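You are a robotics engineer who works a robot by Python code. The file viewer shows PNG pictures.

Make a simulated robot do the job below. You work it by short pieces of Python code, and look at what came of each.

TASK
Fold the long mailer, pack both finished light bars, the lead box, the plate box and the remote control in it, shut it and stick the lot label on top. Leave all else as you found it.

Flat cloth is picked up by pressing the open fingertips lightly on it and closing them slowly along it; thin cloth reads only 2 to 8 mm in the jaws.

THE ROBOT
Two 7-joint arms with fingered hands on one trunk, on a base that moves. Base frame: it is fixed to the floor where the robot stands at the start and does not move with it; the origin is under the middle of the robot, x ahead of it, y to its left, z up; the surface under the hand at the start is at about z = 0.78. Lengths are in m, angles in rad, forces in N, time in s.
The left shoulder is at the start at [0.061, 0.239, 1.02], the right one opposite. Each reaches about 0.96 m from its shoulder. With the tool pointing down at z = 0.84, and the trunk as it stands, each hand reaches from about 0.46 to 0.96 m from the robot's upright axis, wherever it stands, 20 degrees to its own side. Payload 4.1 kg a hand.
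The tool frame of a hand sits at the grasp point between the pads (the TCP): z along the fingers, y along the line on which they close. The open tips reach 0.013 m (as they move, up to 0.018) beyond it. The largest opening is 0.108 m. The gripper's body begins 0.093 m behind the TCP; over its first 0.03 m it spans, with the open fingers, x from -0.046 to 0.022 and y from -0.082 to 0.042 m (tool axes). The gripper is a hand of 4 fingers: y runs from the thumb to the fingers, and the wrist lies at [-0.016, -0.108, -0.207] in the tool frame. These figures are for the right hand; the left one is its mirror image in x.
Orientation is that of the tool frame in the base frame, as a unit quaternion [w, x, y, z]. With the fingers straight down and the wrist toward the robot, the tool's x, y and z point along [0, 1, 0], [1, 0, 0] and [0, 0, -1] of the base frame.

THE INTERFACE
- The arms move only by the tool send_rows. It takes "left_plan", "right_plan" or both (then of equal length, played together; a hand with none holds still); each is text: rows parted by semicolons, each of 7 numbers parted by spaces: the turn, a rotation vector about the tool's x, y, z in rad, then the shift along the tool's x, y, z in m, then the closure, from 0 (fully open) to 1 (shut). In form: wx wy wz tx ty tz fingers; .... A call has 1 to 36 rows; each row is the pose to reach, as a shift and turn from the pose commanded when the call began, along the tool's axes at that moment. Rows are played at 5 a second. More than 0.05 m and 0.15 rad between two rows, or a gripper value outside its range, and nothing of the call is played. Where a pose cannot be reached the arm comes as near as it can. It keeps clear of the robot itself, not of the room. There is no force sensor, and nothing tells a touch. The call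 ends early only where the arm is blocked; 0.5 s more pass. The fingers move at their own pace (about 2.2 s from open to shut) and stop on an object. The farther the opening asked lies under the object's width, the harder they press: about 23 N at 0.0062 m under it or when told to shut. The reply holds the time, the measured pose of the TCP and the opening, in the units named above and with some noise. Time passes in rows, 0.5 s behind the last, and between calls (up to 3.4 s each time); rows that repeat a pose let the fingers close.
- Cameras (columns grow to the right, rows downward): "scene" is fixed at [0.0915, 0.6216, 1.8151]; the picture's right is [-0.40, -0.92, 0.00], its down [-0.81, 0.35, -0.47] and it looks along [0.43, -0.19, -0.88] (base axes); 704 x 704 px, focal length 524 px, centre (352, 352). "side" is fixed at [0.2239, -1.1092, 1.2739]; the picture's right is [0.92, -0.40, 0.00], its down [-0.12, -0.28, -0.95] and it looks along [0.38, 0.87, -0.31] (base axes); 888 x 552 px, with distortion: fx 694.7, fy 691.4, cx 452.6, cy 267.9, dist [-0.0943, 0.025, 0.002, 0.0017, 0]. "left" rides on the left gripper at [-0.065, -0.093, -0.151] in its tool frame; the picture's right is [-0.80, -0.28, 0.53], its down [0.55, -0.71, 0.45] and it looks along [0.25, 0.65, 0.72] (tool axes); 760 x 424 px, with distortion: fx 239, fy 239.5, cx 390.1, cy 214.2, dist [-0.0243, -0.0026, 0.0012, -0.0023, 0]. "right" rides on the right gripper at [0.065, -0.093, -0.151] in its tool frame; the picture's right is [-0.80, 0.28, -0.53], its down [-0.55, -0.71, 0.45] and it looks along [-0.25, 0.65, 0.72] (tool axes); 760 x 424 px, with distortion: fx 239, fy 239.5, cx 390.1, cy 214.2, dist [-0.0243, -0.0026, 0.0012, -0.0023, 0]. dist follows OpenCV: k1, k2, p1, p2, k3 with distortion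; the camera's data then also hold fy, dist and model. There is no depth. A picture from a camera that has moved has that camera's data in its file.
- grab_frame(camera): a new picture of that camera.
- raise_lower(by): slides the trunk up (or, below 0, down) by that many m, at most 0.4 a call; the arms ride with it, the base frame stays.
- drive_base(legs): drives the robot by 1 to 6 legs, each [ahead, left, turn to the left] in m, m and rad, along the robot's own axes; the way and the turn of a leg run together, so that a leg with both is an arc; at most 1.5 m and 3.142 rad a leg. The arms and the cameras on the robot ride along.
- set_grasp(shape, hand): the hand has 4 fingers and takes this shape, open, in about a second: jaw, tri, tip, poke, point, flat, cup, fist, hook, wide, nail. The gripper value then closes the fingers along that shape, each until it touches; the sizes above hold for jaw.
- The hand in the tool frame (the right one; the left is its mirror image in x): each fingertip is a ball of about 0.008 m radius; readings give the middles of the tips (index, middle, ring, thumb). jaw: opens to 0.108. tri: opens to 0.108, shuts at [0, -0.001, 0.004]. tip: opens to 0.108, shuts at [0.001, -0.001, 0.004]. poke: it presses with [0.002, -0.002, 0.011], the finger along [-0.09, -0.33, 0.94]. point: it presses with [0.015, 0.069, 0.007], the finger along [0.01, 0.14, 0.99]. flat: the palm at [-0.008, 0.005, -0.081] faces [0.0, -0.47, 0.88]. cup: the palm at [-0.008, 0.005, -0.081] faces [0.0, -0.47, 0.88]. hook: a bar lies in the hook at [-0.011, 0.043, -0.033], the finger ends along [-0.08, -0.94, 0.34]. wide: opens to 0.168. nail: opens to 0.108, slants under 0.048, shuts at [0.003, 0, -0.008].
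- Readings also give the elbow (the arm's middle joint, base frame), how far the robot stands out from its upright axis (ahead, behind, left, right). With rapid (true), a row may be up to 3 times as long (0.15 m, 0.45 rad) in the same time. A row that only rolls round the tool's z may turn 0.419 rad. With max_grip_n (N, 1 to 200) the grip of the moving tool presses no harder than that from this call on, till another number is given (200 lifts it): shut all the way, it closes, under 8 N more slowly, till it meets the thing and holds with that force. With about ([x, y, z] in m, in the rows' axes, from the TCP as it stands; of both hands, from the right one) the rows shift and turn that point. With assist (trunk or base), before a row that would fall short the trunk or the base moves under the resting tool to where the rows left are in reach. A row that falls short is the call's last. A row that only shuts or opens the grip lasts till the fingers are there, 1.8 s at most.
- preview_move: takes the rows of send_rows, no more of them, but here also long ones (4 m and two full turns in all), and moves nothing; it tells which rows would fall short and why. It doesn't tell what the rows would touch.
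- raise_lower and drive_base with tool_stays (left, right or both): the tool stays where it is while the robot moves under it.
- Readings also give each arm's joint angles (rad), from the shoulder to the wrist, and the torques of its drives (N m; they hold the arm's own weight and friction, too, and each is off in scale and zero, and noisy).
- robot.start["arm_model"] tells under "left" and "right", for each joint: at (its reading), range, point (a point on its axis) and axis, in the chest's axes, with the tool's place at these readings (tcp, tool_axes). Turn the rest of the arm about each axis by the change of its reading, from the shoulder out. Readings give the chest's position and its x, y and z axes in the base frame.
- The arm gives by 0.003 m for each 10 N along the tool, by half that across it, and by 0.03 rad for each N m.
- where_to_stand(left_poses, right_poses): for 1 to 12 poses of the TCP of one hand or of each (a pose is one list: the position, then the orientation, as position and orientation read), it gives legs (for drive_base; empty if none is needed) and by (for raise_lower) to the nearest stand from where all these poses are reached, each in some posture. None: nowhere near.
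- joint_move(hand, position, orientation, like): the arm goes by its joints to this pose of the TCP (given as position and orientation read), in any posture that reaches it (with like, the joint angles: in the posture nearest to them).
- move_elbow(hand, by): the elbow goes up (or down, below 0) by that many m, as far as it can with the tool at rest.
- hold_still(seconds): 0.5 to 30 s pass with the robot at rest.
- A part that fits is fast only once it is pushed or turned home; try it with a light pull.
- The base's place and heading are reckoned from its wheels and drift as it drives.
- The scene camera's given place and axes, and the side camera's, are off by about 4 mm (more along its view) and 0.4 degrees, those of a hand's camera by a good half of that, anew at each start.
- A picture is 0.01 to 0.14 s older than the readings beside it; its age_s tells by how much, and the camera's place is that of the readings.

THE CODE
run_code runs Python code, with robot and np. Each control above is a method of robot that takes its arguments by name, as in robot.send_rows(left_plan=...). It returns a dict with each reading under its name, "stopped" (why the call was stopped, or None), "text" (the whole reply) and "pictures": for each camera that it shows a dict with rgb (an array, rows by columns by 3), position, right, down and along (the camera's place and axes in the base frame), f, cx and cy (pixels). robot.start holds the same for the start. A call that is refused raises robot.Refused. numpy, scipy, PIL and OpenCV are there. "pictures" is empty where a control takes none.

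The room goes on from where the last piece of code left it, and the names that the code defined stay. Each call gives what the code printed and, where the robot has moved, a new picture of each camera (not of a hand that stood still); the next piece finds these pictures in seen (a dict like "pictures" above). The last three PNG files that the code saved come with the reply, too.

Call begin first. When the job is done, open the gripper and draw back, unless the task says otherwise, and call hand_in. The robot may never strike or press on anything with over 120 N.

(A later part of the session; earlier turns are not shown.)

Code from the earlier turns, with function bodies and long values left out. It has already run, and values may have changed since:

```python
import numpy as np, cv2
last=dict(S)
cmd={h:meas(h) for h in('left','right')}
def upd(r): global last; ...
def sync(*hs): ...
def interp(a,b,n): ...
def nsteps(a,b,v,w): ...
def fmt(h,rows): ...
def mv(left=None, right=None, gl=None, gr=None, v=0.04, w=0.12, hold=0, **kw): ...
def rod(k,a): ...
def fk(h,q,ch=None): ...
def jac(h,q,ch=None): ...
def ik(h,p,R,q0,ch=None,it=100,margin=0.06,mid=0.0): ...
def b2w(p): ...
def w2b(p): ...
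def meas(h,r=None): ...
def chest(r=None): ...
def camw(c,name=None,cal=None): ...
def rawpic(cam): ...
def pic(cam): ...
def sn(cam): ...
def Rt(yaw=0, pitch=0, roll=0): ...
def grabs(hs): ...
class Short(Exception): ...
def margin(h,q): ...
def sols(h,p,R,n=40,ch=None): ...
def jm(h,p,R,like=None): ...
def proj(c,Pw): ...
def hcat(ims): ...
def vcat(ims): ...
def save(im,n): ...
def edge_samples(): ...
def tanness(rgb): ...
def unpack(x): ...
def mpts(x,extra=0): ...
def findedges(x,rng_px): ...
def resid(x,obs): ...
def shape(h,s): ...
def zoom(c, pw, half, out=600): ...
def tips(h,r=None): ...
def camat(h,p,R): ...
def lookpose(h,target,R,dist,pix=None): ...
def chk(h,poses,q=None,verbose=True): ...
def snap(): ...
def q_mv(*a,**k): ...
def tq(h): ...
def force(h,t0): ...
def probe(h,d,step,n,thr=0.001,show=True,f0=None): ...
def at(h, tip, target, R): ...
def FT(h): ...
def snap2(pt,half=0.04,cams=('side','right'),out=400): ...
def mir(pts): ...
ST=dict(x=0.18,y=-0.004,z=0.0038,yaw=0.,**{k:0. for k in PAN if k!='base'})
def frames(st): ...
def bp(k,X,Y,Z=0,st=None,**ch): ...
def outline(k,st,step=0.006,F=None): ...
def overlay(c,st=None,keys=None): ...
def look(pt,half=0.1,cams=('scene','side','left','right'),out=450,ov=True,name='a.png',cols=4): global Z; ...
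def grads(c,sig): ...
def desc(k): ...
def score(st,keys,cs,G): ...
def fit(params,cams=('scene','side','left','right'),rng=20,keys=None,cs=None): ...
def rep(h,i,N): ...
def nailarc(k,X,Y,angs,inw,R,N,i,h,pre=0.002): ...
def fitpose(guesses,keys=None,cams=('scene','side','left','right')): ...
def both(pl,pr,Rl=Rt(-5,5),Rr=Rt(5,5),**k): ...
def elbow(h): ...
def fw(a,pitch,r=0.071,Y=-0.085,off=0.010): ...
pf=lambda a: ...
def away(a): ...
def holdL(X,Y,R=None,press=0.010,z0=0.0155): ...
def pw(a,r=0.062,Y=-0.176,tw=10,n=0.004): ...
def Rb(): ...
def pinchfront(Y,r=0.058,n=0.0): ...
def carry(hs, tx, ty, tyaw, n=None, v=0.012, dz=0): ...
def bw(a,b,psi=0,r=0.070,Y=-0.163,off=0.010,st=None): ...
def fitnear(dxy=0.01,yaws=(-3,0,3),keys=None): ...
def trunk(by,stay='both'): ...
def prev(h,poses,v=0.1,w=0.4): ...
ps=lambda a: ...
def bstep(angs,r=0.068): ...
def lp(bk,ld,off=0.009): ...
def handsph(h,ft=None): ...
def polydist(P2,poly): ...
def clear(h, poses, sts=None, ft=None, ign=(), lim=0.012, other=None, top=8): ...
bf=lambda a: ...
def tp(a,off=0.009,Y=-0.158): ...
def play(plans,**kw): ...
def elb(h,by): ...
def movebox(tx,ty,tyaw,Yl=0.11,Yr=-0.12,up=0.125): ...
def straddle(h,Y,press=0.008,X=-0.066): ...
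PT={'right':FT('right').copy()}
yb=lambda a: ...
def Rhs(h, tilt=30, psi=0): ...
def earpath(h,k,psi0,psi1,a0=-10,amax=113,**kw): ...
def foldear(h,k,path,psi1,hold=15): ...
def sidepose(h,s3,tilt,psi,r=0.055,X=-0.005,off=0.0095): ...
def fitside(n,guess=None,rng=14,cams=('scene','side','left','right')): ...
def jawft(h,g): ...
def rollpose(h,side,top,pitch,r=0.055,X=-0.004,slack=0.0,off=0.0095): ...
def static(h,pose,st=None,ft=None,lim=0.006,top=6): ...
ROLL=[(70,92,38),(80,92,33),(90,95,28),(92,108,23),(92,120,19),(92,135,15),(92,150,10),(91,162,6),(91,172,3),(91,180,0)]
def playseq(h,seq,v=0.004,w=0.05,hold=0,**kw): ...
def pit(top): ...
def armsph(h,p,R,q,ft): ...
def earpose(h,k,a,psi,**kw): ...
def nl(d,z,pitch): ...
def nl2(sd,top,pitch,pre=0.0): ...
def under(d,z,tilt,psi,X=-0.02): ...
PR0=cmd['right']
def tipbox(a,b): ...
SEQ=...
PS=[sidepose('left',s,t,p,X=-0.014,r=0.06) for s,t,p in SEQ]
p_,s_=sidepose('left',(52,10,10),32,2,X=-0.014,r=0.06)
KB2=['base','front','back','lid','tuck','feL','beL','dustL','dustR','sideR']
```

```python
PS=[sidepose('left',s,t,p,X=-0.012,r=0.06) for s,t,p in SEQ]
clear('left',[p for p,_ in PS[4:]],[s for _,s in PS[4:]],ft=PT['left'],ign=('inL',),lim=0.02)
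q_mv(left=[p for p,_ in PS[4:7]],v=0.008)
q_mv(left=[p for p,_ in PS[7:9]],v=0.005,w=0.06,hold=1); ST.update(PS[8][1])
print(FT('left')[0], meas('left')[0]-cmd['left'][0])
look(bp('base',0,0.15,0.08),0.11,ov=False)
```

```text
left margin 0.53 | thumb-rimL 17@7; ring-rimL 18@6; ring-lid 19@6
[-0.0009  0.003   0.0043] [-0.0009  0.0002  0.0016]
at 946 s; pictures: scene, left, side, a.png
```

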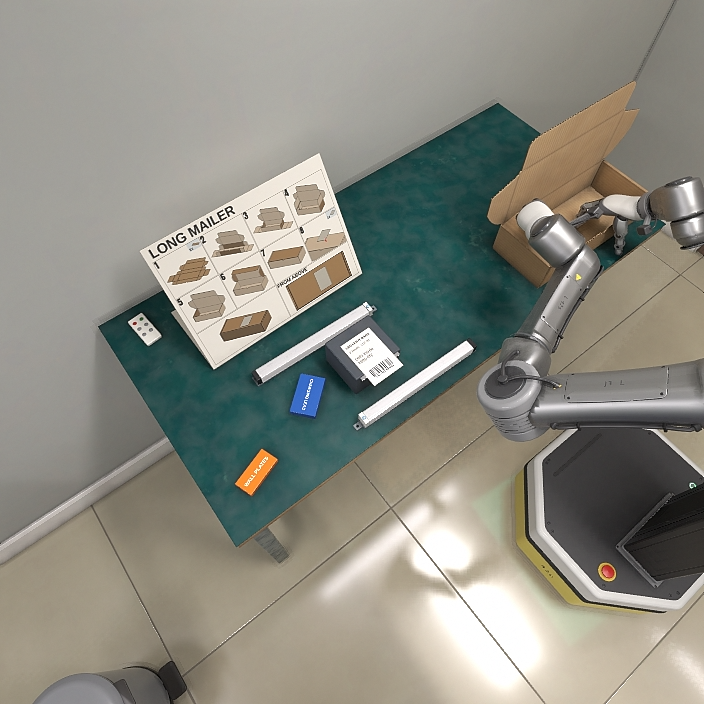

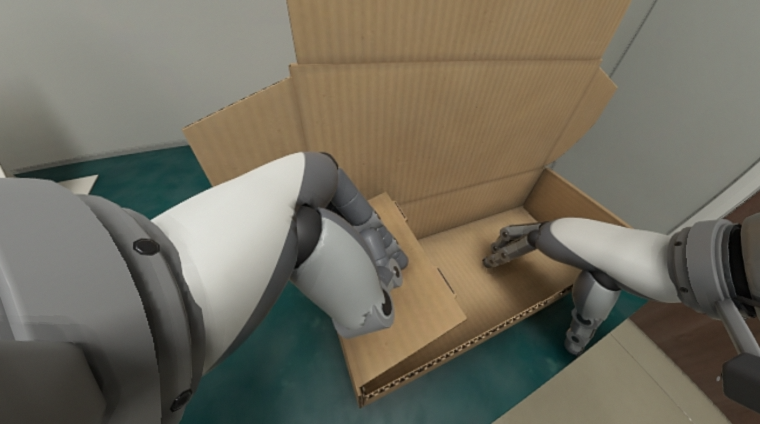

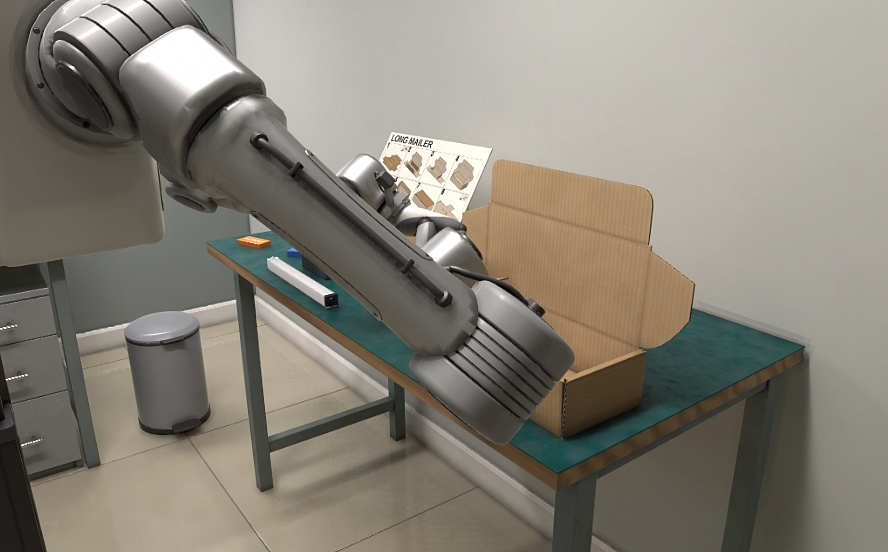

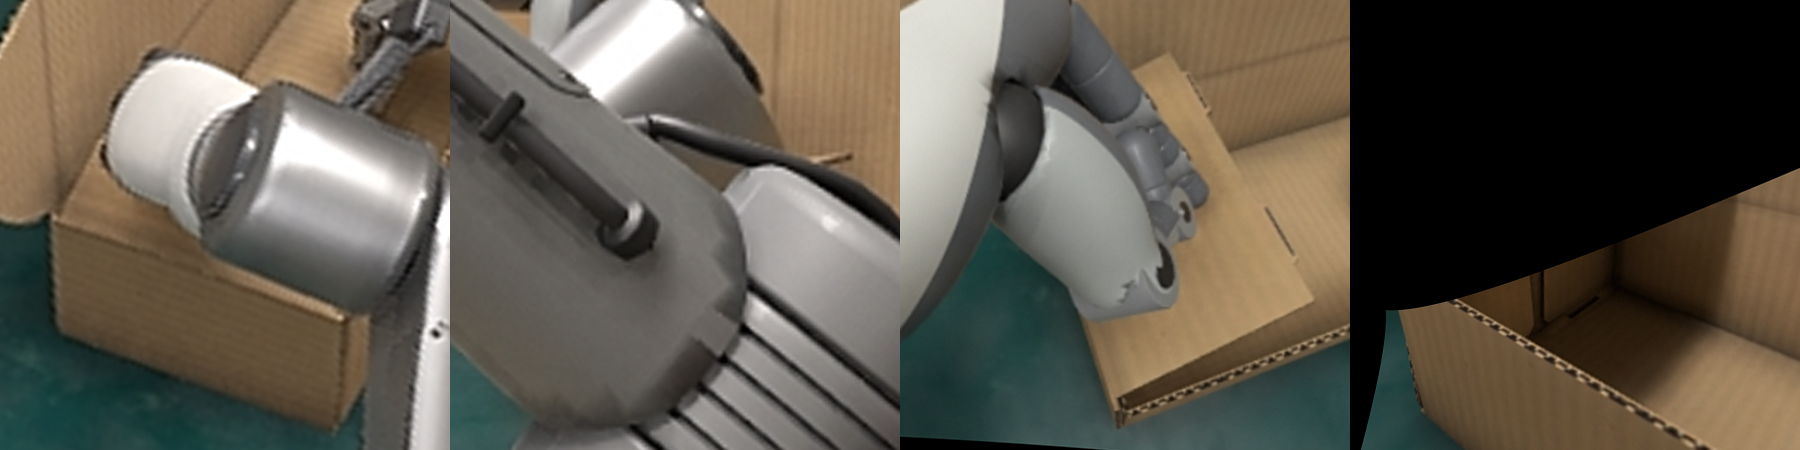

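```python
S=[]
for i in (9,10,11):
    q_mv(left=PS[i][0],v=0.005,w=0.07,hold=1); ST.update(PS[i][1])
    print(SEQ[i],FT('left')[0], np.round((meas('left')[0]-cmd['left'][0])*1000,1))
    S+=snap2(bp('base',0,0.14,0.07),0.1,('left',),450)
upd(robot.hold_still(seconds=15))
S+=snap2(bp('base',0,0.14,0.05),0.1,('right',),450)
save(hcat(S),'a.png')
```

```text
((91, 45, 45), 60, -20) [-0.0031 -0.0033  0.002 ] [-1.6  1.  -1.7]
((91, 55, 55), 68, -30) [-0.0033 -0.0069  0.0004] [-0.7 -1.1  0.9]
((92, 65, 65), 88, -40) [-0.0032 -0.0018  0.0029] [-2.   0.4  1.9]
at 966 s; pictures: scene, left, side, a.png
```

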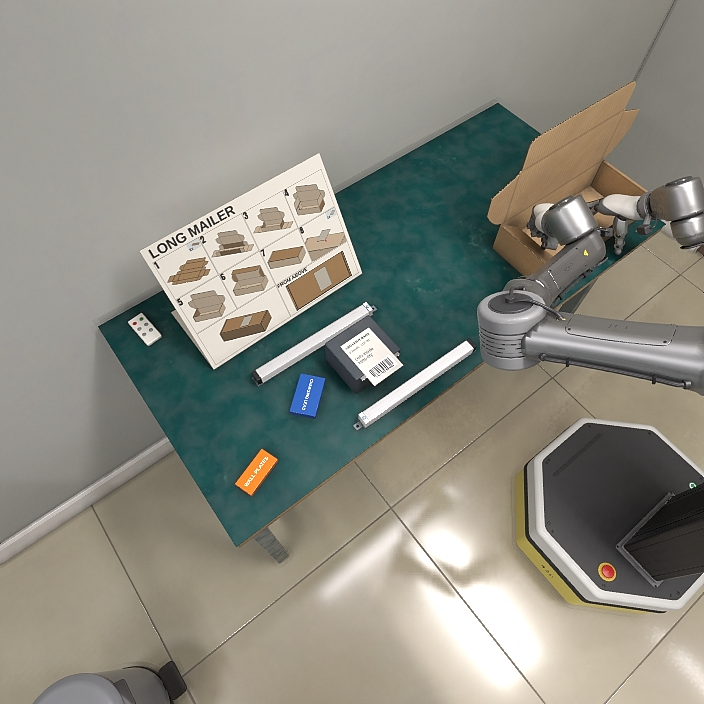

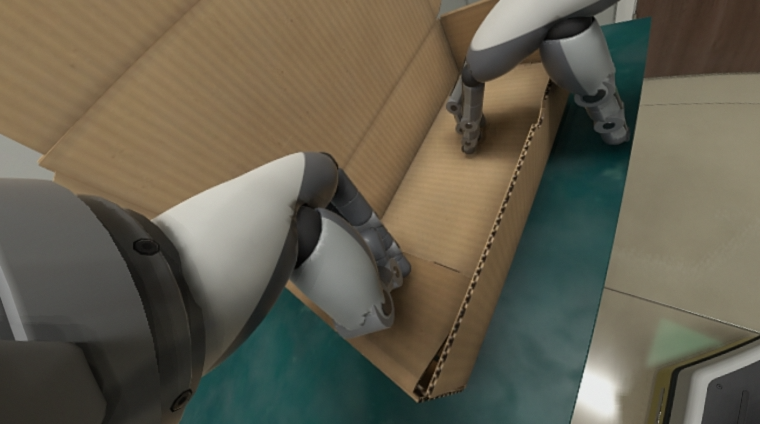

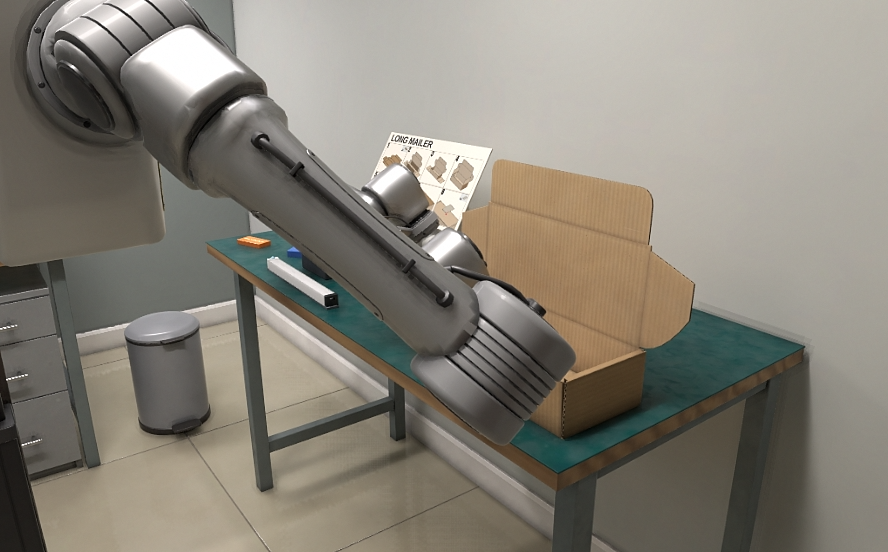

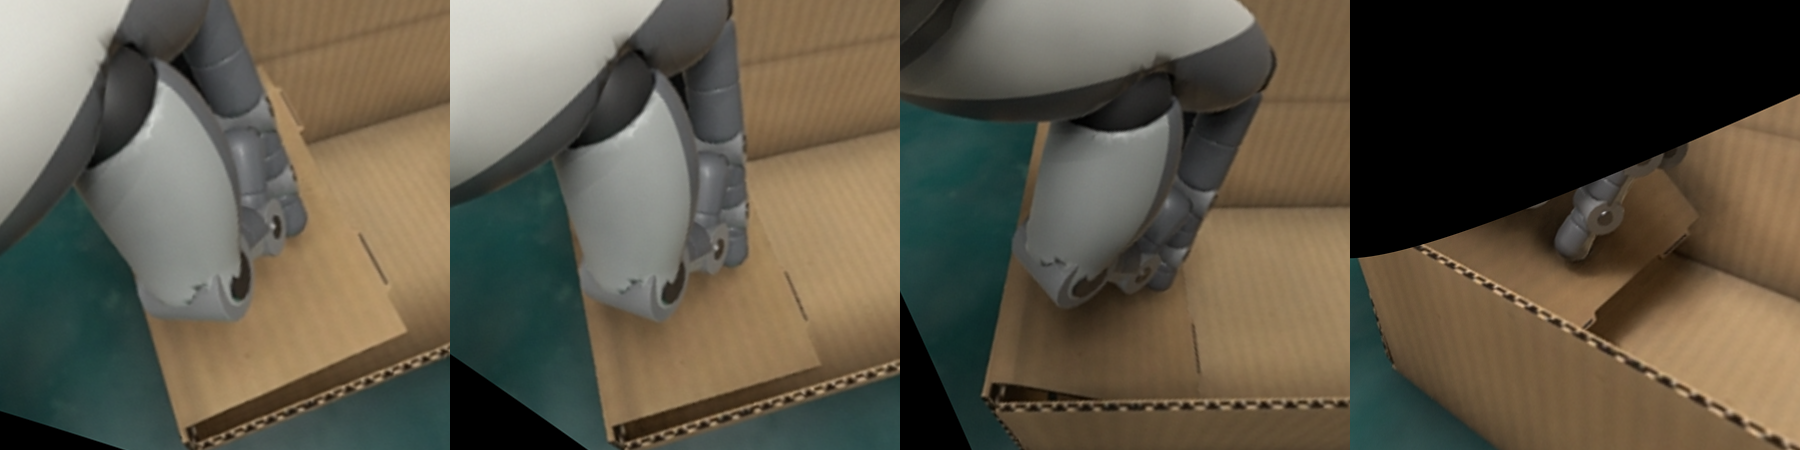

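```python
q_mv(left=[PS[10][0],PS[9][0],PS[8][0]],v=0.012,w=0.12)
q_mv(left=(cmd['left'][0]+[0,0.03,0.07],Rhs('left',60,0)),v=0.02)
shape('left','jaw')
fitnear(0.002,(-0.5,0,0.5),KB2); fitside('L',(70,46,46))
look(bp('base',0,0.17,0.08),0.11,ov=True)
print(last['left_joint angles'])
RP=[rollpose('left',*r) for r in ROLL]
for r,(po,g,st) in zip(ROLL,RP): print(r,np.round(po[0],3),round(g,2),static('left',po,st,jawft('left',g),lim=0.008))
```

```text
left jaw None [[-0.0062, 0.0574, 0.005], [0.0095, 0.0544, 0.0054], [0.0283, 0.0579, 0.0008], [0.0083, -0.0582, 0.0028]] 0.1016
{'x': 0.1348, 'y': -0.147, 'yaw': -1.1}
side 70 top 97.0
[0.78, 0.747, -1.051, 2.138, 0.447, -1.147, 1.655]
(70, 92, 38) [0.125 0.046 0.095] 0.45 index_tip-inL 0; middle_tip-inL 0; thumb_tip-sideL 1; ring_tip-inL 4; thumb_tip-rimL 5
(80, 92, 33) [0.124 0.03  0.091] 0.42 index_tip-inL 0; middle_tip-inL 1; thumb_tip-sideL 2; ring_tip-inL 4; thumb_tip-feL 8
(90, 95, 28) [0.124 0.015 0.081] 0.39 thumb_tip-feL -4; index_tip-inL 0; middle_tip-inL 1; thumb_tip-sideL 2; ring_tip-inL 4
(92, 108, 23) [0.124 0.012 0.069] 0.4 thumb_tip-feL -5; index_tip-inL 0; middle_tip-inL 0; thumb_tip-sideL 2; ring_tip-inL 4
(92, 120, 19) [0.124 0.013 0.061] 0.45 thumb_tip-feL -5; index_tip-inL 0; middle_tip-inL 1; thumb_tip-sideL 2; ring_tip-inL 3; middle-inL 8
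(92, 135, 15) [0.124 0.017 0.051] 0.53 thumb_tip-feL -5; index_tip-inL 0; middle_tip-inL 1; thumb_tip-sideL 1; ring_tip-inL 3; middle-inL 7
(92, 150, 10) [0.124 0.021 0.043] 0.63 thumb_tip-feL -5; index_tip-inL 0; middle_tip-inL 0; thumb_tip-sideL 1; ring_tip-inL 2; middle-inL 6
(91, 162, 6) [0.124 0.026 0.039] 0.73 thumb_tip-feL -4; index_tip-inL 0; middle_tip-inL 1; thumb_tip-sideL 1; ring_tip-inL 2; middle-inL 6
(91, 172, 3) [0.124 0.031 0.036] 0.81 thumb_tip-feL -4; index_tip-inL 0; middle_tip-inL 1; thumb_tip-sideL 1; ring_tip-inL 1; middle-inL 5
(91, 180, 0) [0.124 0.034 0.035] 0.89 thumb_tip-feL -4; index_tip-inL 0; middle_tip-inL 0; ring_tip-inL 1; thumb_tip-sideL 1; middle-inL 4
at 970 s; pictures: scene, left, side, a.png
```

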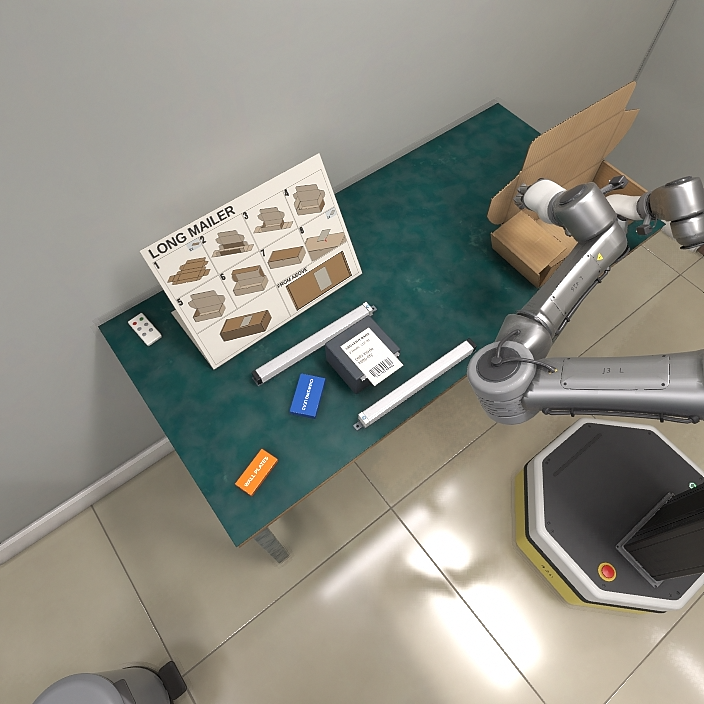

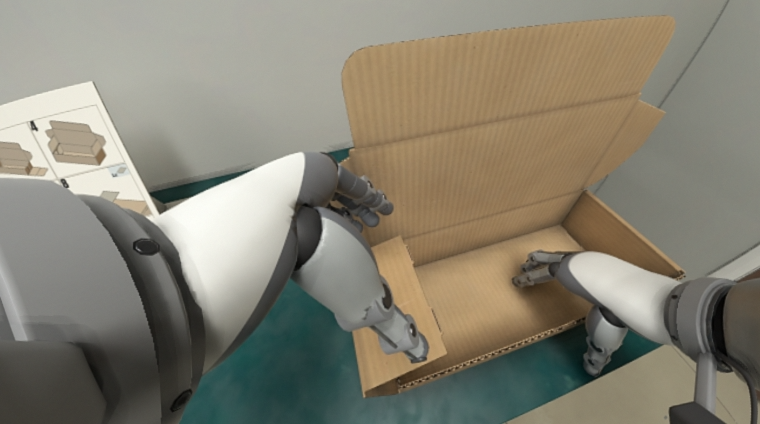

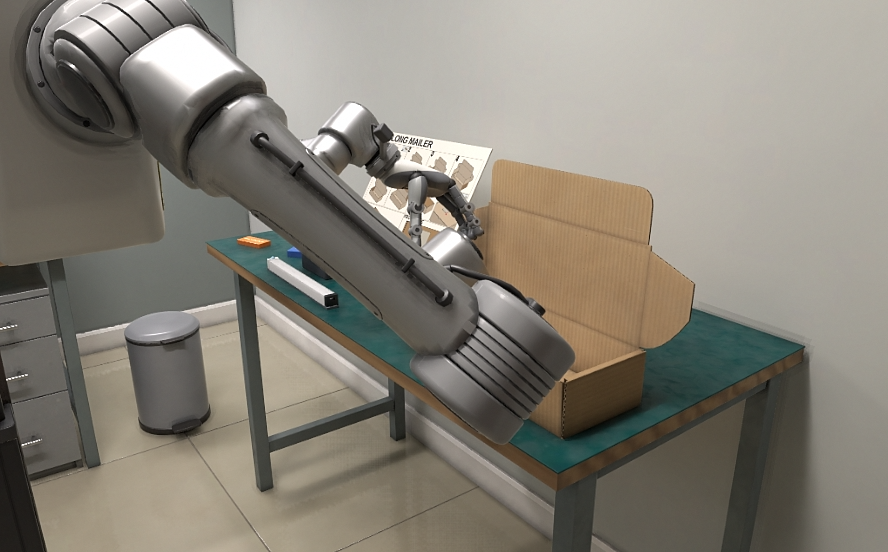

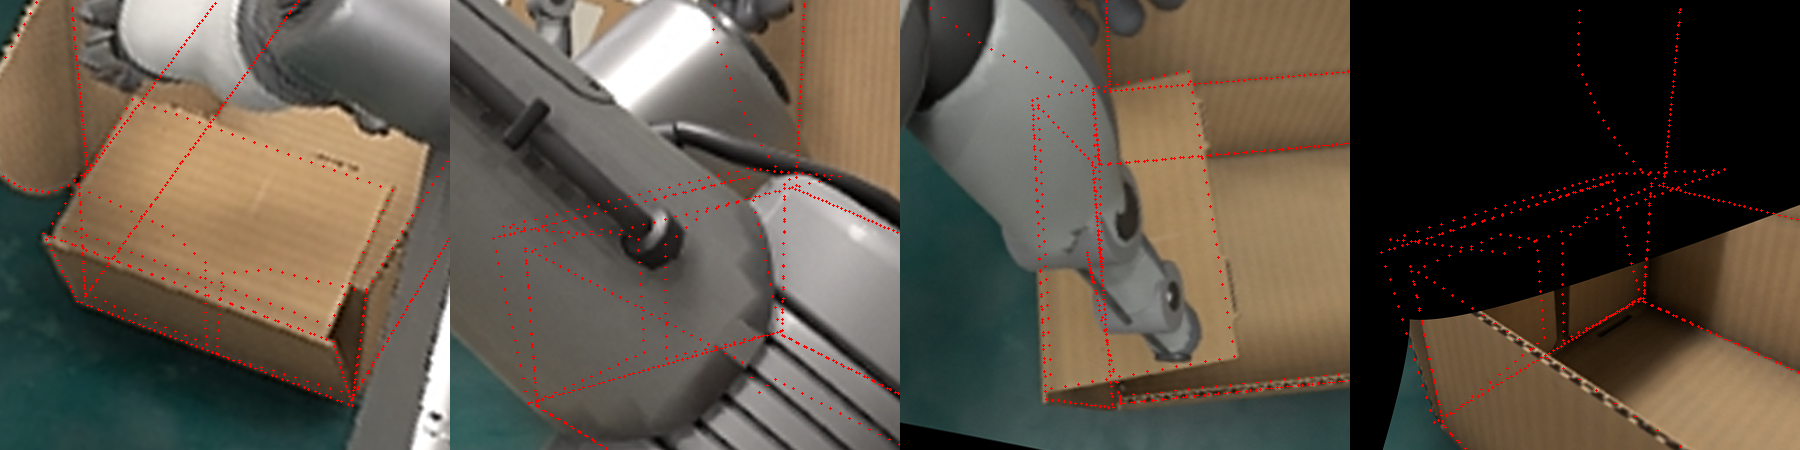

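```python
pre=(RP[0][0][0]+[0,0.02,0.06],RP[0][0][1])
clear('left',[(cmd['left'][0]+[-0.02,0.06,0.03],cmd['left'][1]),pre]+[r[0] for r in RP],[None,None]+[r[2] for r in RP],ft=jawft('left',0.45),ign=('inL','sideL','rimL','feL'),lim=0.02)
for po in (pre,RP[0][0],RP[3][0],RP[-1][0]):
    print('--'); 
    s_=sols('left',*po)
    print(s_)
```

```text
left margin 0.22 | thumb_tip-beL 8@5; index_tip-base 19@11; middle_tip-base 19@11
--
[array([ 0.851 ,  0.8677, -1.2655,  1.37  , -0.3067,  0.8462,  1.2302]), array([ 0.6843,  0.7428, -0.8926,  1.2894, -0.7043,  0.9956,  1.4672]), array([ 1.064 ,  0.932 , -1.6432,  1.4667,  0.1241,  0.7726,  0.9265]), array([ 0.633 ,  0.725 , -0.5842,  1.6163,  2.0925, -1.0182, -1.1855]), array([ 1.2349,  0.9321, -1.9116,  1.5317,  0.4354,  0.7807,  0.6968]), array([ 0.5177,  0.3961, -0.2265,  1.2114, -1.3567,  1.401 ,  1.6927]), array([ 1.4956,  0.8101, -2.0731,  1.3123, -2.5513, -0.9444, -2.2973])]
--
[array([ 0.9768,  0.8118, -1.618 ,  1.329 ,  0.0947,  0.7894,  0.8818]), array([ 0.7986,  0.7506, -1.2731,  1.2351, -0.3201,  0.8648,  1.1488]), array([ 0.6264,  0.6064, -0.8355,  1.1417, -0.8001,  1.0453,  1.3942]), array([ 0.4991,  0.4442, -0.3356,  1.5096,  1.7879, -1.2449, -1.2027]), array([ 1.154 ,  0.8152, -1.9153,  1.4082,  0.4644,  0.7939,  0.6277]), array([ 0.494 ,  0.2971, -0.1905,  1.0774, -1.4416,  1.4142,  1.5546]), array([ 1.4045,  0.6847, -2.0977,  1.1705, -2.5004, -0.9747, -2.3663])]
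--
[array([ 0.9961,  0.7317, -1.5315,  1.2942, -0.3918,  0.6356,  1.3141]), array([ 0.7603,  0.6545, -0.9022,  1.585 ,  1.8229, -0.8456, -1.0185]), array([ 0.8723,  0.6868, -1.2776,  1.2339, -0.7095,  0.7484,  1.4974]), array([ 0.668 ,  0.5244, -0.7708,  1.1648, -1.2357,  1.0297,  1.6959]), array([ 0.5394,  0.3719, -0.4393,  1.5795,  1.4495, -1.2578, -0.9877]), array([ 0.5373,  0.2689, -0.2572,  1.1484, -1.7162,  1.3643,  1.7261]), array([ 1.2241,  0.7455, -1.9287,  1.4314,  0.2443,  0.5258,  0.8688]), array([ 1.531 ,  0.5733, -2.1826,  1.2482, -2.5502, -0.7004, -2.2575]), array([ 1.579 , -0.3414,  2.3227,  1.2122, -0.7945, -1.7703, -2.3614])]
--
[array([ 0.9005,  0.6468, -1.1381,  1.6251,  1.4547, -0.9202, -0.6356]), array([ 1.1921,  0.7098, -1.5693,  1.6281,  1.7243, -0.5855, -0.6442]), array([ 1.1962,  0.6803, -1.7317,  1.2555, -0.8099,  0.5942,  1.8078]), array([ 0.6727,  0.4582, -0.7396,  1.6044,  1.2188, -1.2611, -0.7259]), array([ 0.6564,  0.3817, -0.5194,  1.1958, -1.9108,  1.3272,  1.9775]), array([ 1.4767,  0.6167, -2.2585,  1.4403,  0.1498,  0.3437,  1.1463]), array([ 1.7221,  0.3472, -2.4664,  1.2765, -2.5519, -0.5078, -2.0515])]
at 970 s; pictures: none, as the robot has not moved
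```

```python
w1=(cmd['left'][0]+[-0.03,0.07,0.03],cmd['left'][1])
w2=(pre[0]+[-0.01,0.03,0.04],pre[1])
chk('left',[w1,w2,pre])
q_mv(left=[w1],gl=0.3)
q_mv(left=[w2]); print(last['left_joint angles'])
q_mv(left=[pre]); print(last['left_joint angles'], meas('left')[0]-cmd['left'][0])
chk('left',[r[0] for r in RP])
clear('left',[r[0] for r in RP],[r[2] for r in RP],ft=jawft('left',0.45),ign=('inL','sideL','rimL','feL'),lim=0.03)
```

```text
left ok, least margin 0.21 end [ 1.12  0.94 -1.73  1.49  0.23  0.77  0.85] elbow [-0.09  0.46  0.42]
[1.311, 1.052, -1.958, 1.662, 0.443, 0.78, 0.695]
[1.25, 0.942, -1.934, 1.567, 0.464, 0.764, 0.665] [-0.0027  0.0027 -0.0005]
left ok, least margin 0.56 end [ 1.33  0.66 -2.    1.32 -0.42  0.45  1.57] elbow [-0.02  0.36  0.44]
left margin 0.23 | thumb_tip-beL 8@3; index_tip-base 19@9; middle_tip-base 19@9; index_tip-table 21@9; middle_tip-table 21@9; thumb-beL 21@3; thumb_tip-table 22@8; ring_tip-base 23@9
at 976 s; pictures: scene, left, side
```

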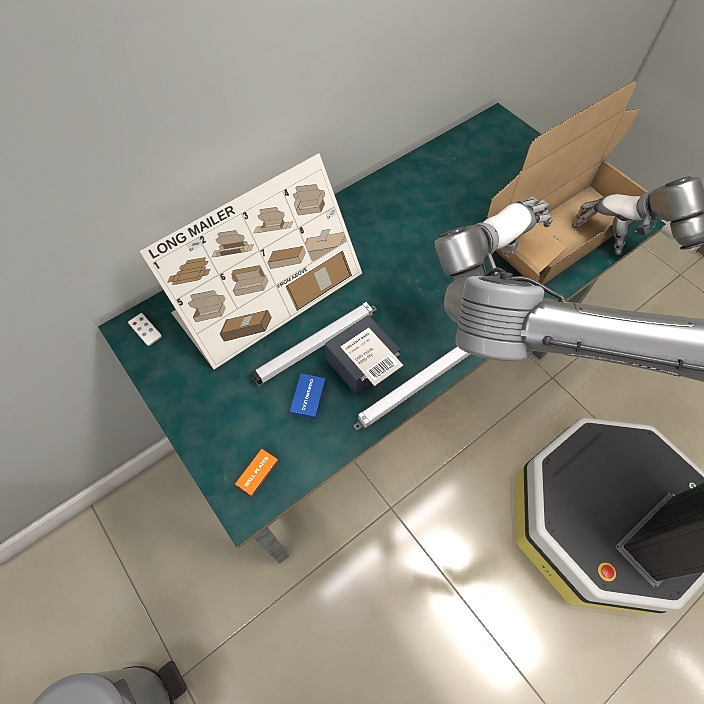

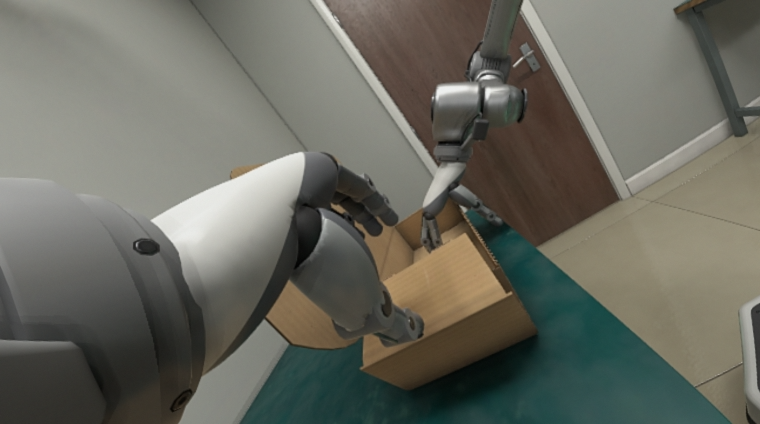

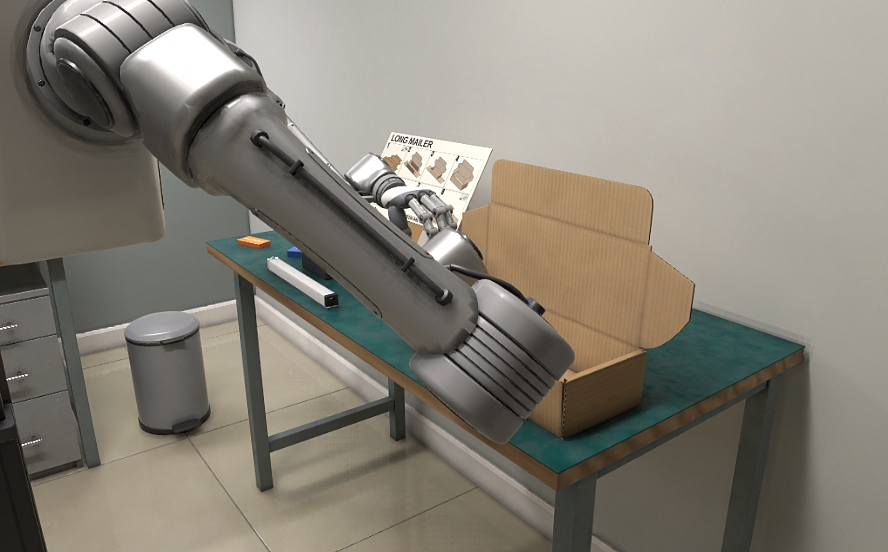

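```python
q_mv(left=(RP[0][0][0]+[0,0.002,-0.003],RP[0][0][1]),v=0.01,hold=1,max_grip_n=25)
print(np.round(tips('left'),4))
S=snap2(bp('base',0,0.17,0.06),0.1,('left',),450)
playseq('left',[(r[0],r[1]) for r in RP[1:4]],v=0.004,hold=1); ST.update(RP[3][2])
print(np.round(FT('left'),4), np.round((meas('left')[0]-cmd['left'][0])*1000,1))
S+=snap2(bp('base',0,0.17,0.06),0.1,('left',),450)
playseq('left',[(r[0],r[1]) for r in RP[4:6]],v=0.004,hold=1); ST.update(RP[5][2])
print(np.round(FT('left'),4), np.round((meas('left')[0]-cmd['left'][0])*1000,1))
S+=snap2(bp('base',0,0.15,0.04),0.1,('left','right'),450)
save(hcat(S),'a.png')
```

```text
[[0.1137 0.0088 0.1146]
 [0.1316 0.0076 0.1153]
 [0.1497 0.0107 0.1187]
 [0.1278 0.0817 0.0595]]
[[-0.009   0.0412  0.0034]
 [ 0.0099  0.0411  0.0038]
 [ 0.0278  0.0408 -0.0001]
 [ 0.0038 -0.0409  0.0026]] [-2.1  1.2  1.3]
[[-0.0082  0.031   0.0035]
 [ 0.0088  0.0321  0.0048]
 [ 0.0266  0.0303  0.0004]
 [ 0.0023 -0.0288  0.0029]] [-1.2  0.7  0.4]
at 983 s; pictures: scene, left, side, a.png
```

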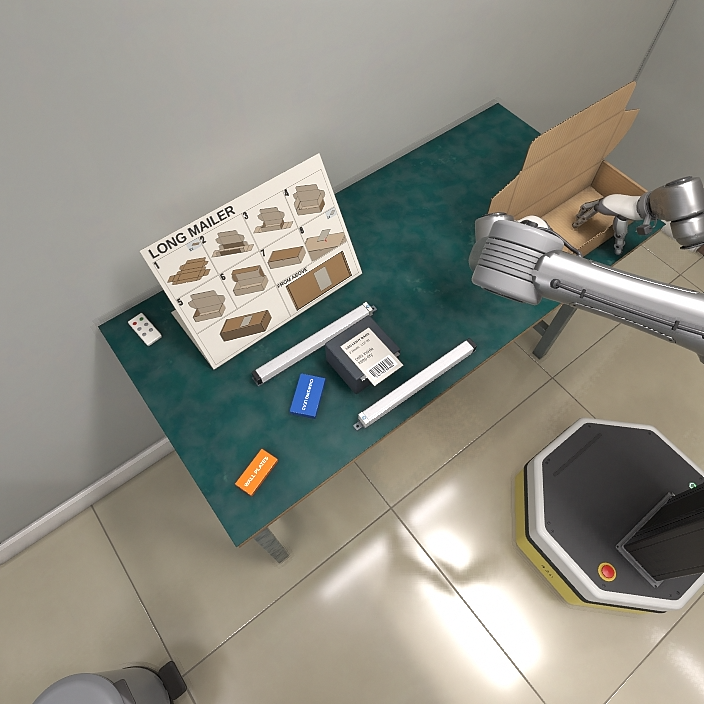

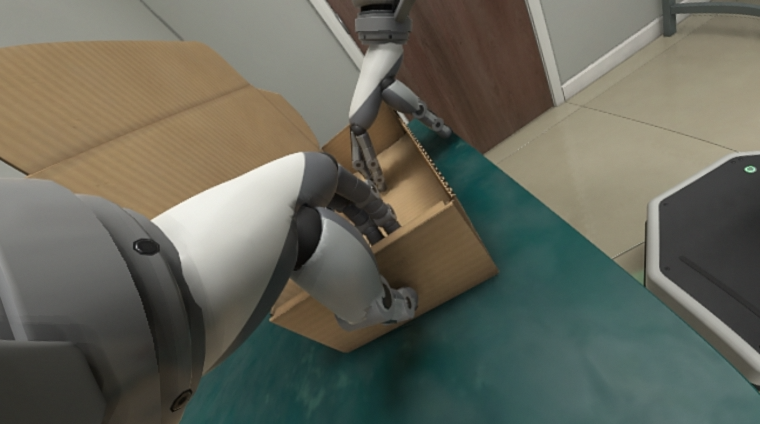

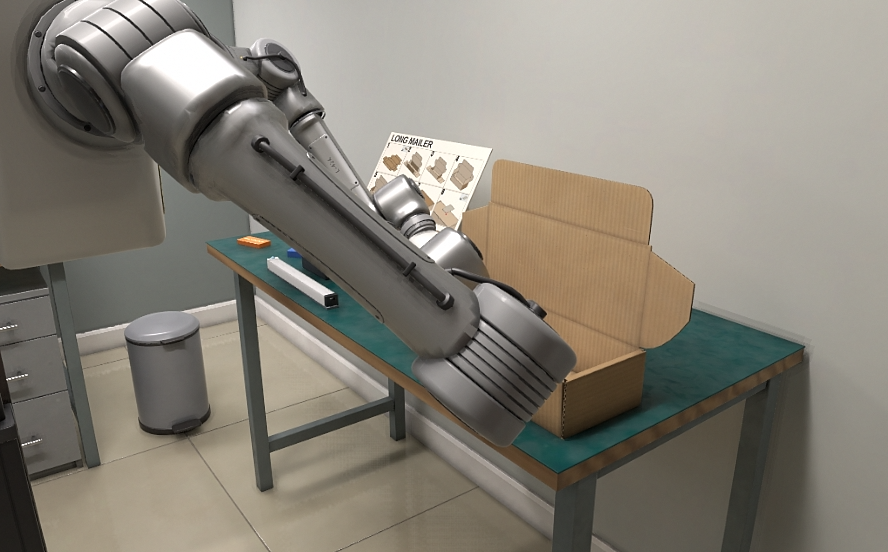

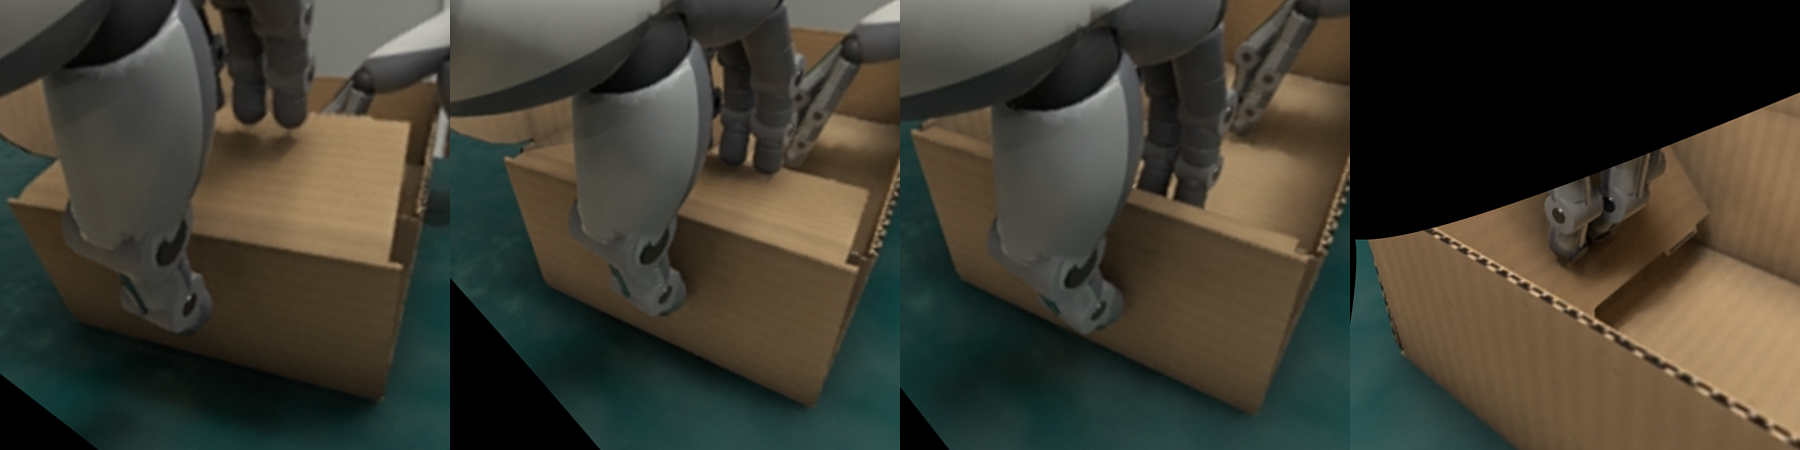

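```python
S=[]
for i in (6,7,8):
    playseq('left',[(RP[i][0],RP[i][1])],v=0.003,hold=1); ST.update(RP[i][2])
    print(ROLL[i],np.round(FT('left')[:,1],4), np.round((meas('left')[0]-cmd['left'][0])*1000,1), np.round(tips('left')[:,2],3))
    S+=snap2(bp('base',0,0.17,0.03),0.08,('right',),450)
S+=snap2(bp('base',0,0.18,0.05),0.1,('left',),450)
save(hcat(S),'a.png')
```

```text
(92, 150, 10) [ 0.0236  0.0254  0.0248 -0.023 ] [-0.1 -0.4  1.2] [0.044 0.045 0.05  0.038]
(91, 162, 6) [ 0.0205  0.0207  0.0205 -0.0169] [-1.1  0.   0.8] [0.039 0.039 0.043 0.036]
(91, 172, 3) [ 0.0201  0.0205  0.0205 -0.0147] [-1.3 -2.7  4.9] [0.038 0.04  0.043 0.038]
at 987 s; pictures: scene, left, side, a.png
```

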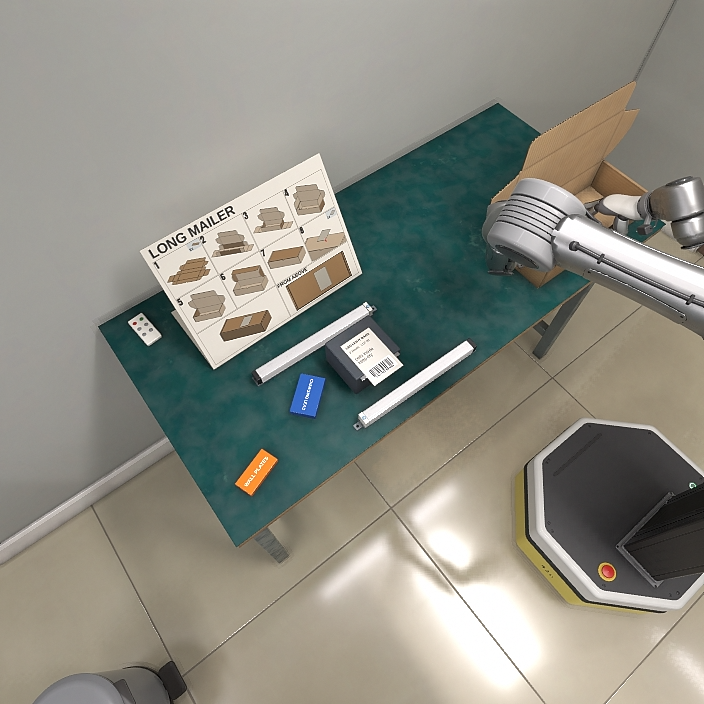

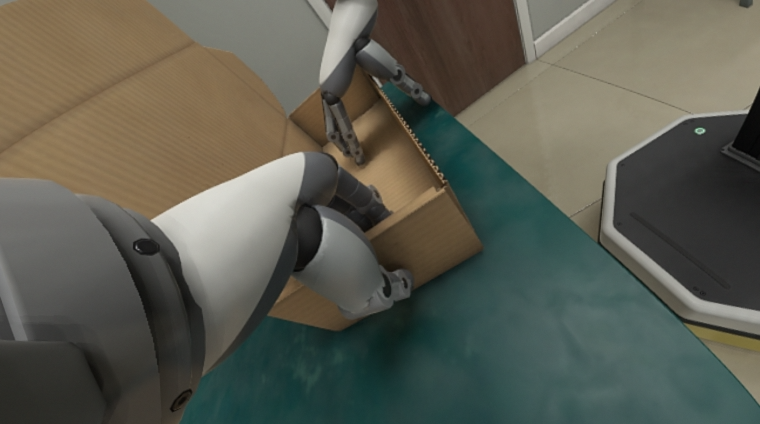

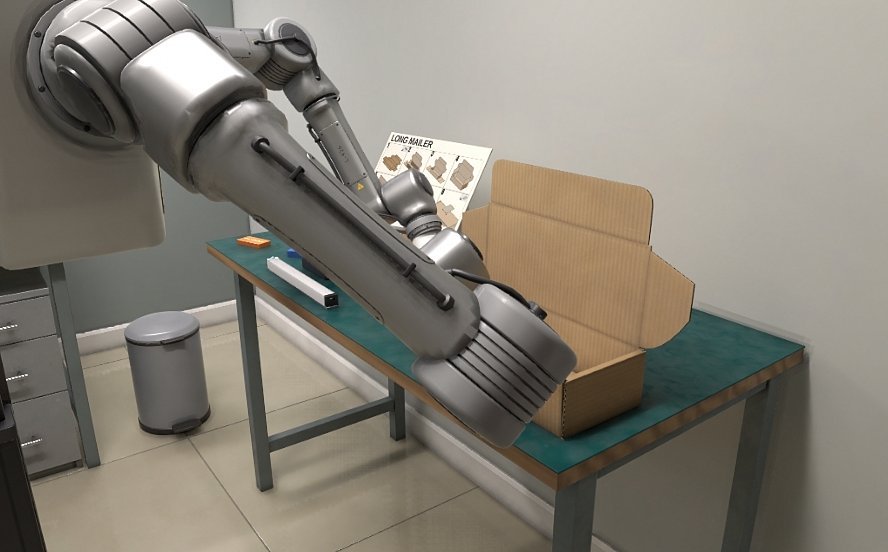

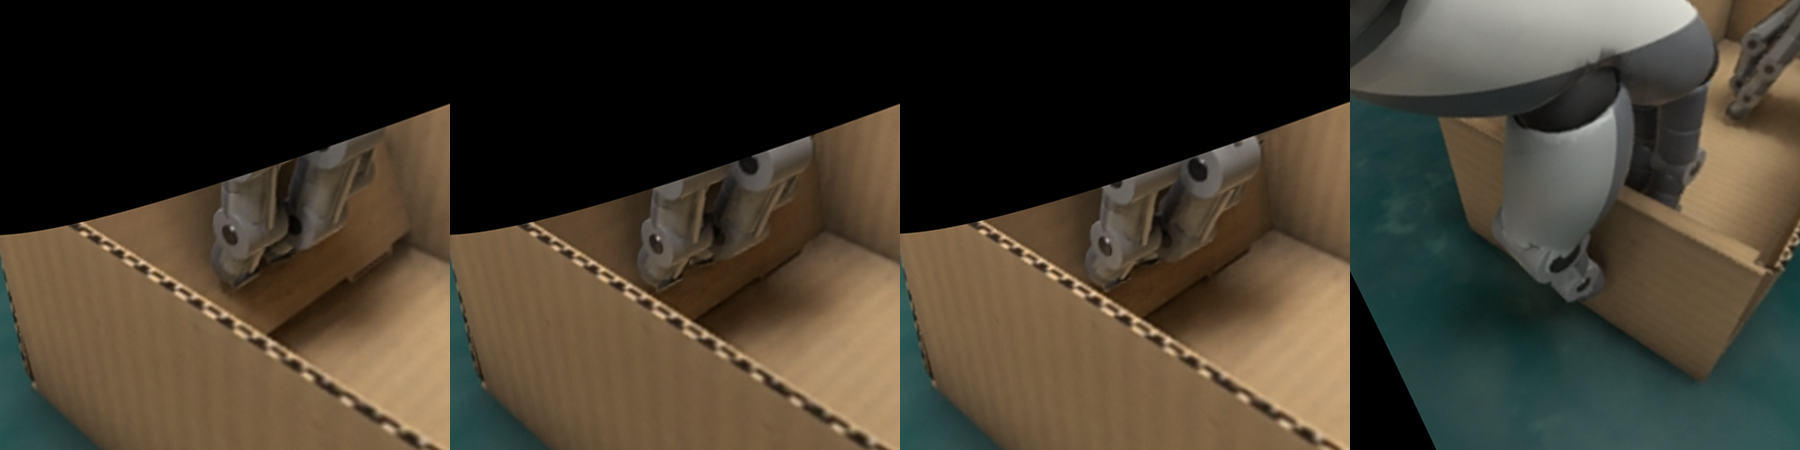

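```python
p=bp('base',-0.012,0.174); p[2]=0.019
print(cmd['left'][0],p)
q_mv(gl=0.66,hold=1)
q_mv(left=(p,Rt(ST['yaw']-90,0)),v=0.004,hold=1)
print(np.round(FT('left')[:,1],4), np.round((meas('left')[0]-cmd['left'][0])*1000,1))
S=snap2(bp('base',0,0.17,0.03),0.08,('right',),450)
q_mv(right=(cmd['right'][0]+[0,0,0.025],None),v=0.008)
q_mv(gl=1.0,hold=4,max_grip_n=200)
print(np.round(FT('left')[:,1],4), np.round((meas('left')[0]-cmd['left'][0])*1000,1))
S+=snap2(bp('base',0,0.17,0.03),0.08,('right',),450)
upd(robot.hold_still(seconds=3))
print(np.round(FT('left')[:,1],4), np.round((meas('left')[0]-cmd['left'][0])*1000,1))
S+=snap2(bp('base',0,0.17,0.03),0.08,('right','left'),450)
save(hcat(S),'a.png')
```

```text
[0.1243 0.0307 0.0364] [0.1263 0.0272 0.019 ]
[ 0.028   0.0287  0.027  -0.0267] [-3.3  1.5  1.7]
[ 0.0165  0.0168  0.0158 -0.0089] [-1.4  0.9 -0.6]
[ 0.0135  0.0134  0.0126 -0.006 ] [-1.4  0.8 -0.7]
at 998 s; pictures: scene, right, left, side, a.png
```

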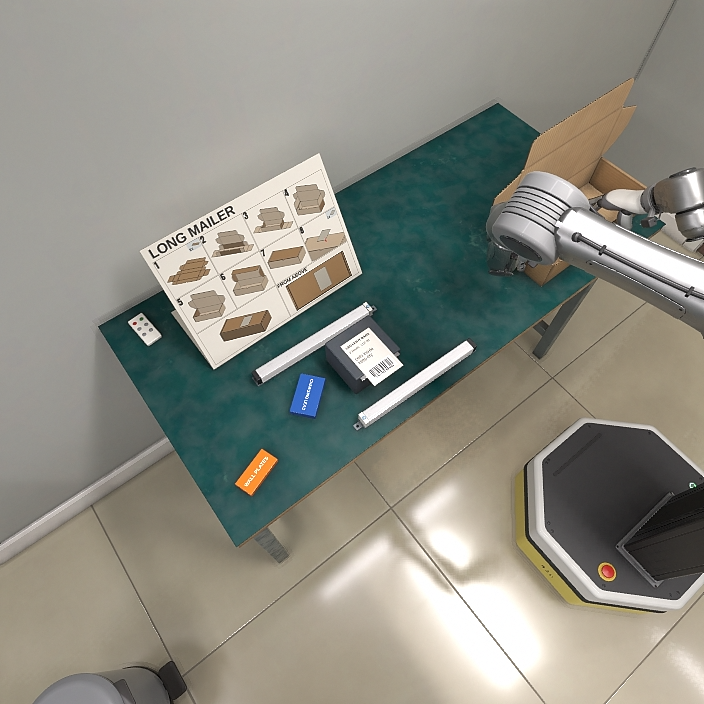

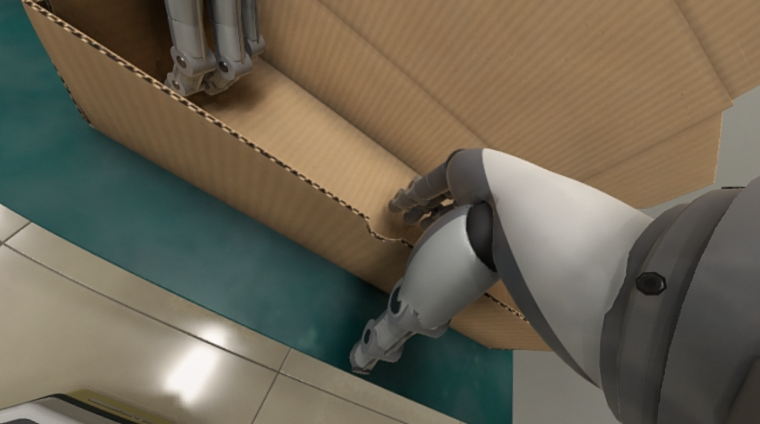

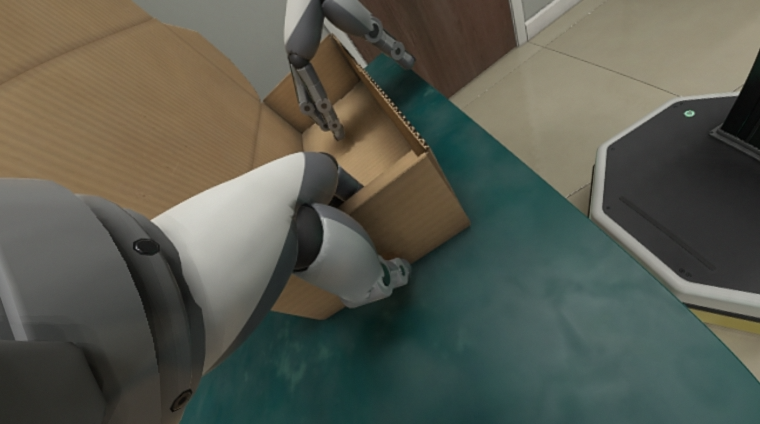

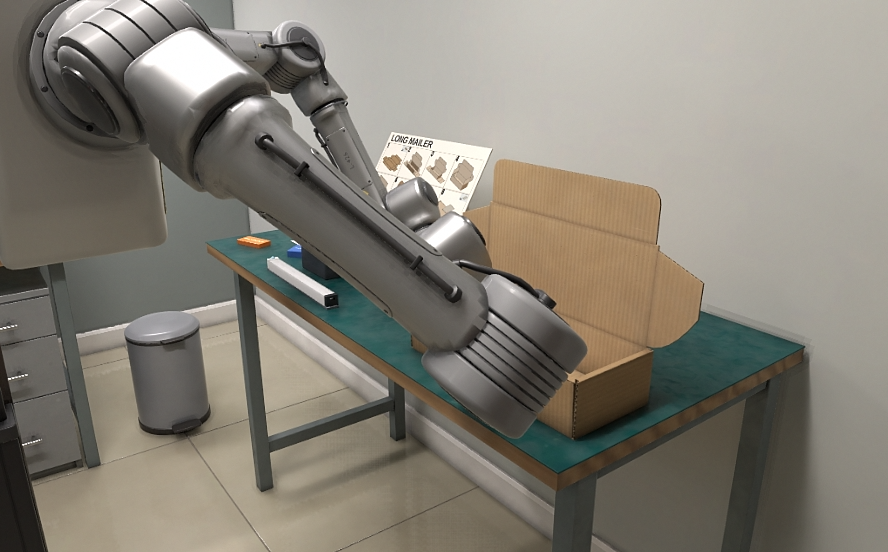

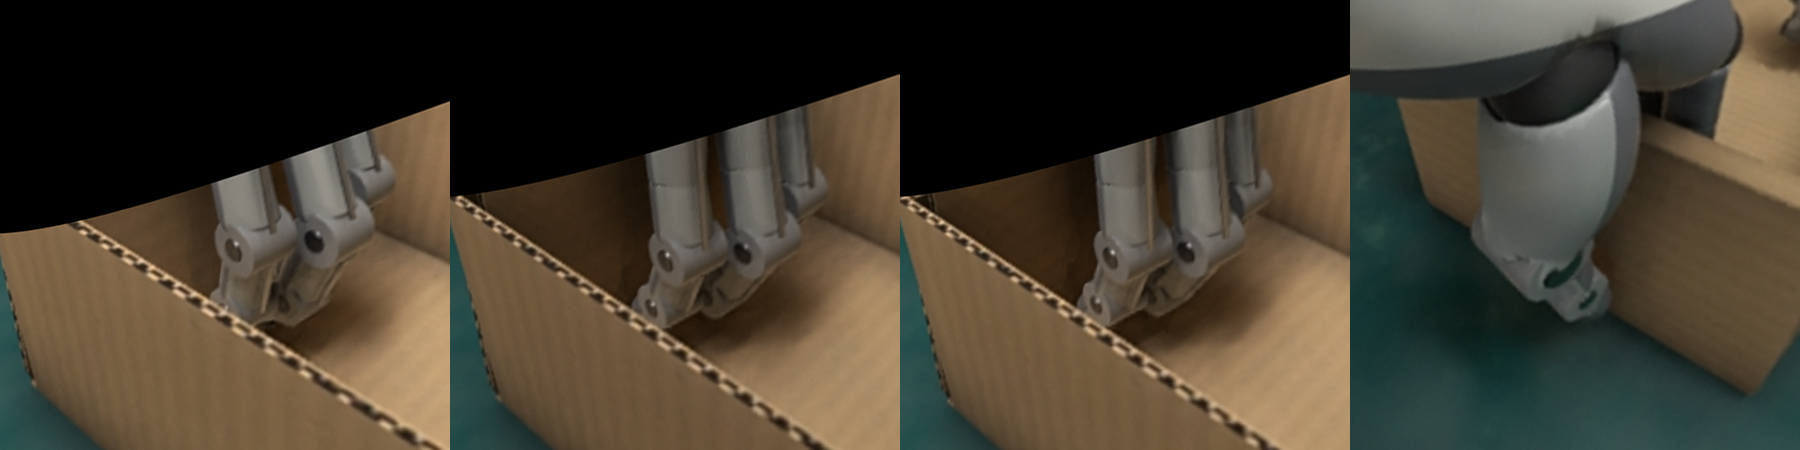

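```python
upd(robot.hold_still(seconds=20)); print(np.round(FT('left')[:,1],4))
q_mv(right=(cmd['right'][0]+[0,0,0.11],None),v=0.025)
q_mv(gl=0.55,hold=1)
q_mv(left=(cmd['left'][0]+[0,0.004,0.12],None),v=0.02)
ST.update(sideL=90,rimL=90,inL=90,feL=90,beL=90)
fitnear(0.005,(-2,0,2,4),KB2)
look(bp('base',0,0.17,0.04),0.1,ov=False)
```

```text
[ 0.013   0.0136  0.0125 -0.0073]
{'x': 0.1396, 'y': -0.1528, 'yaw': 0.9}
at 1024 s; pictures: scene, right, left, side, a.png
```

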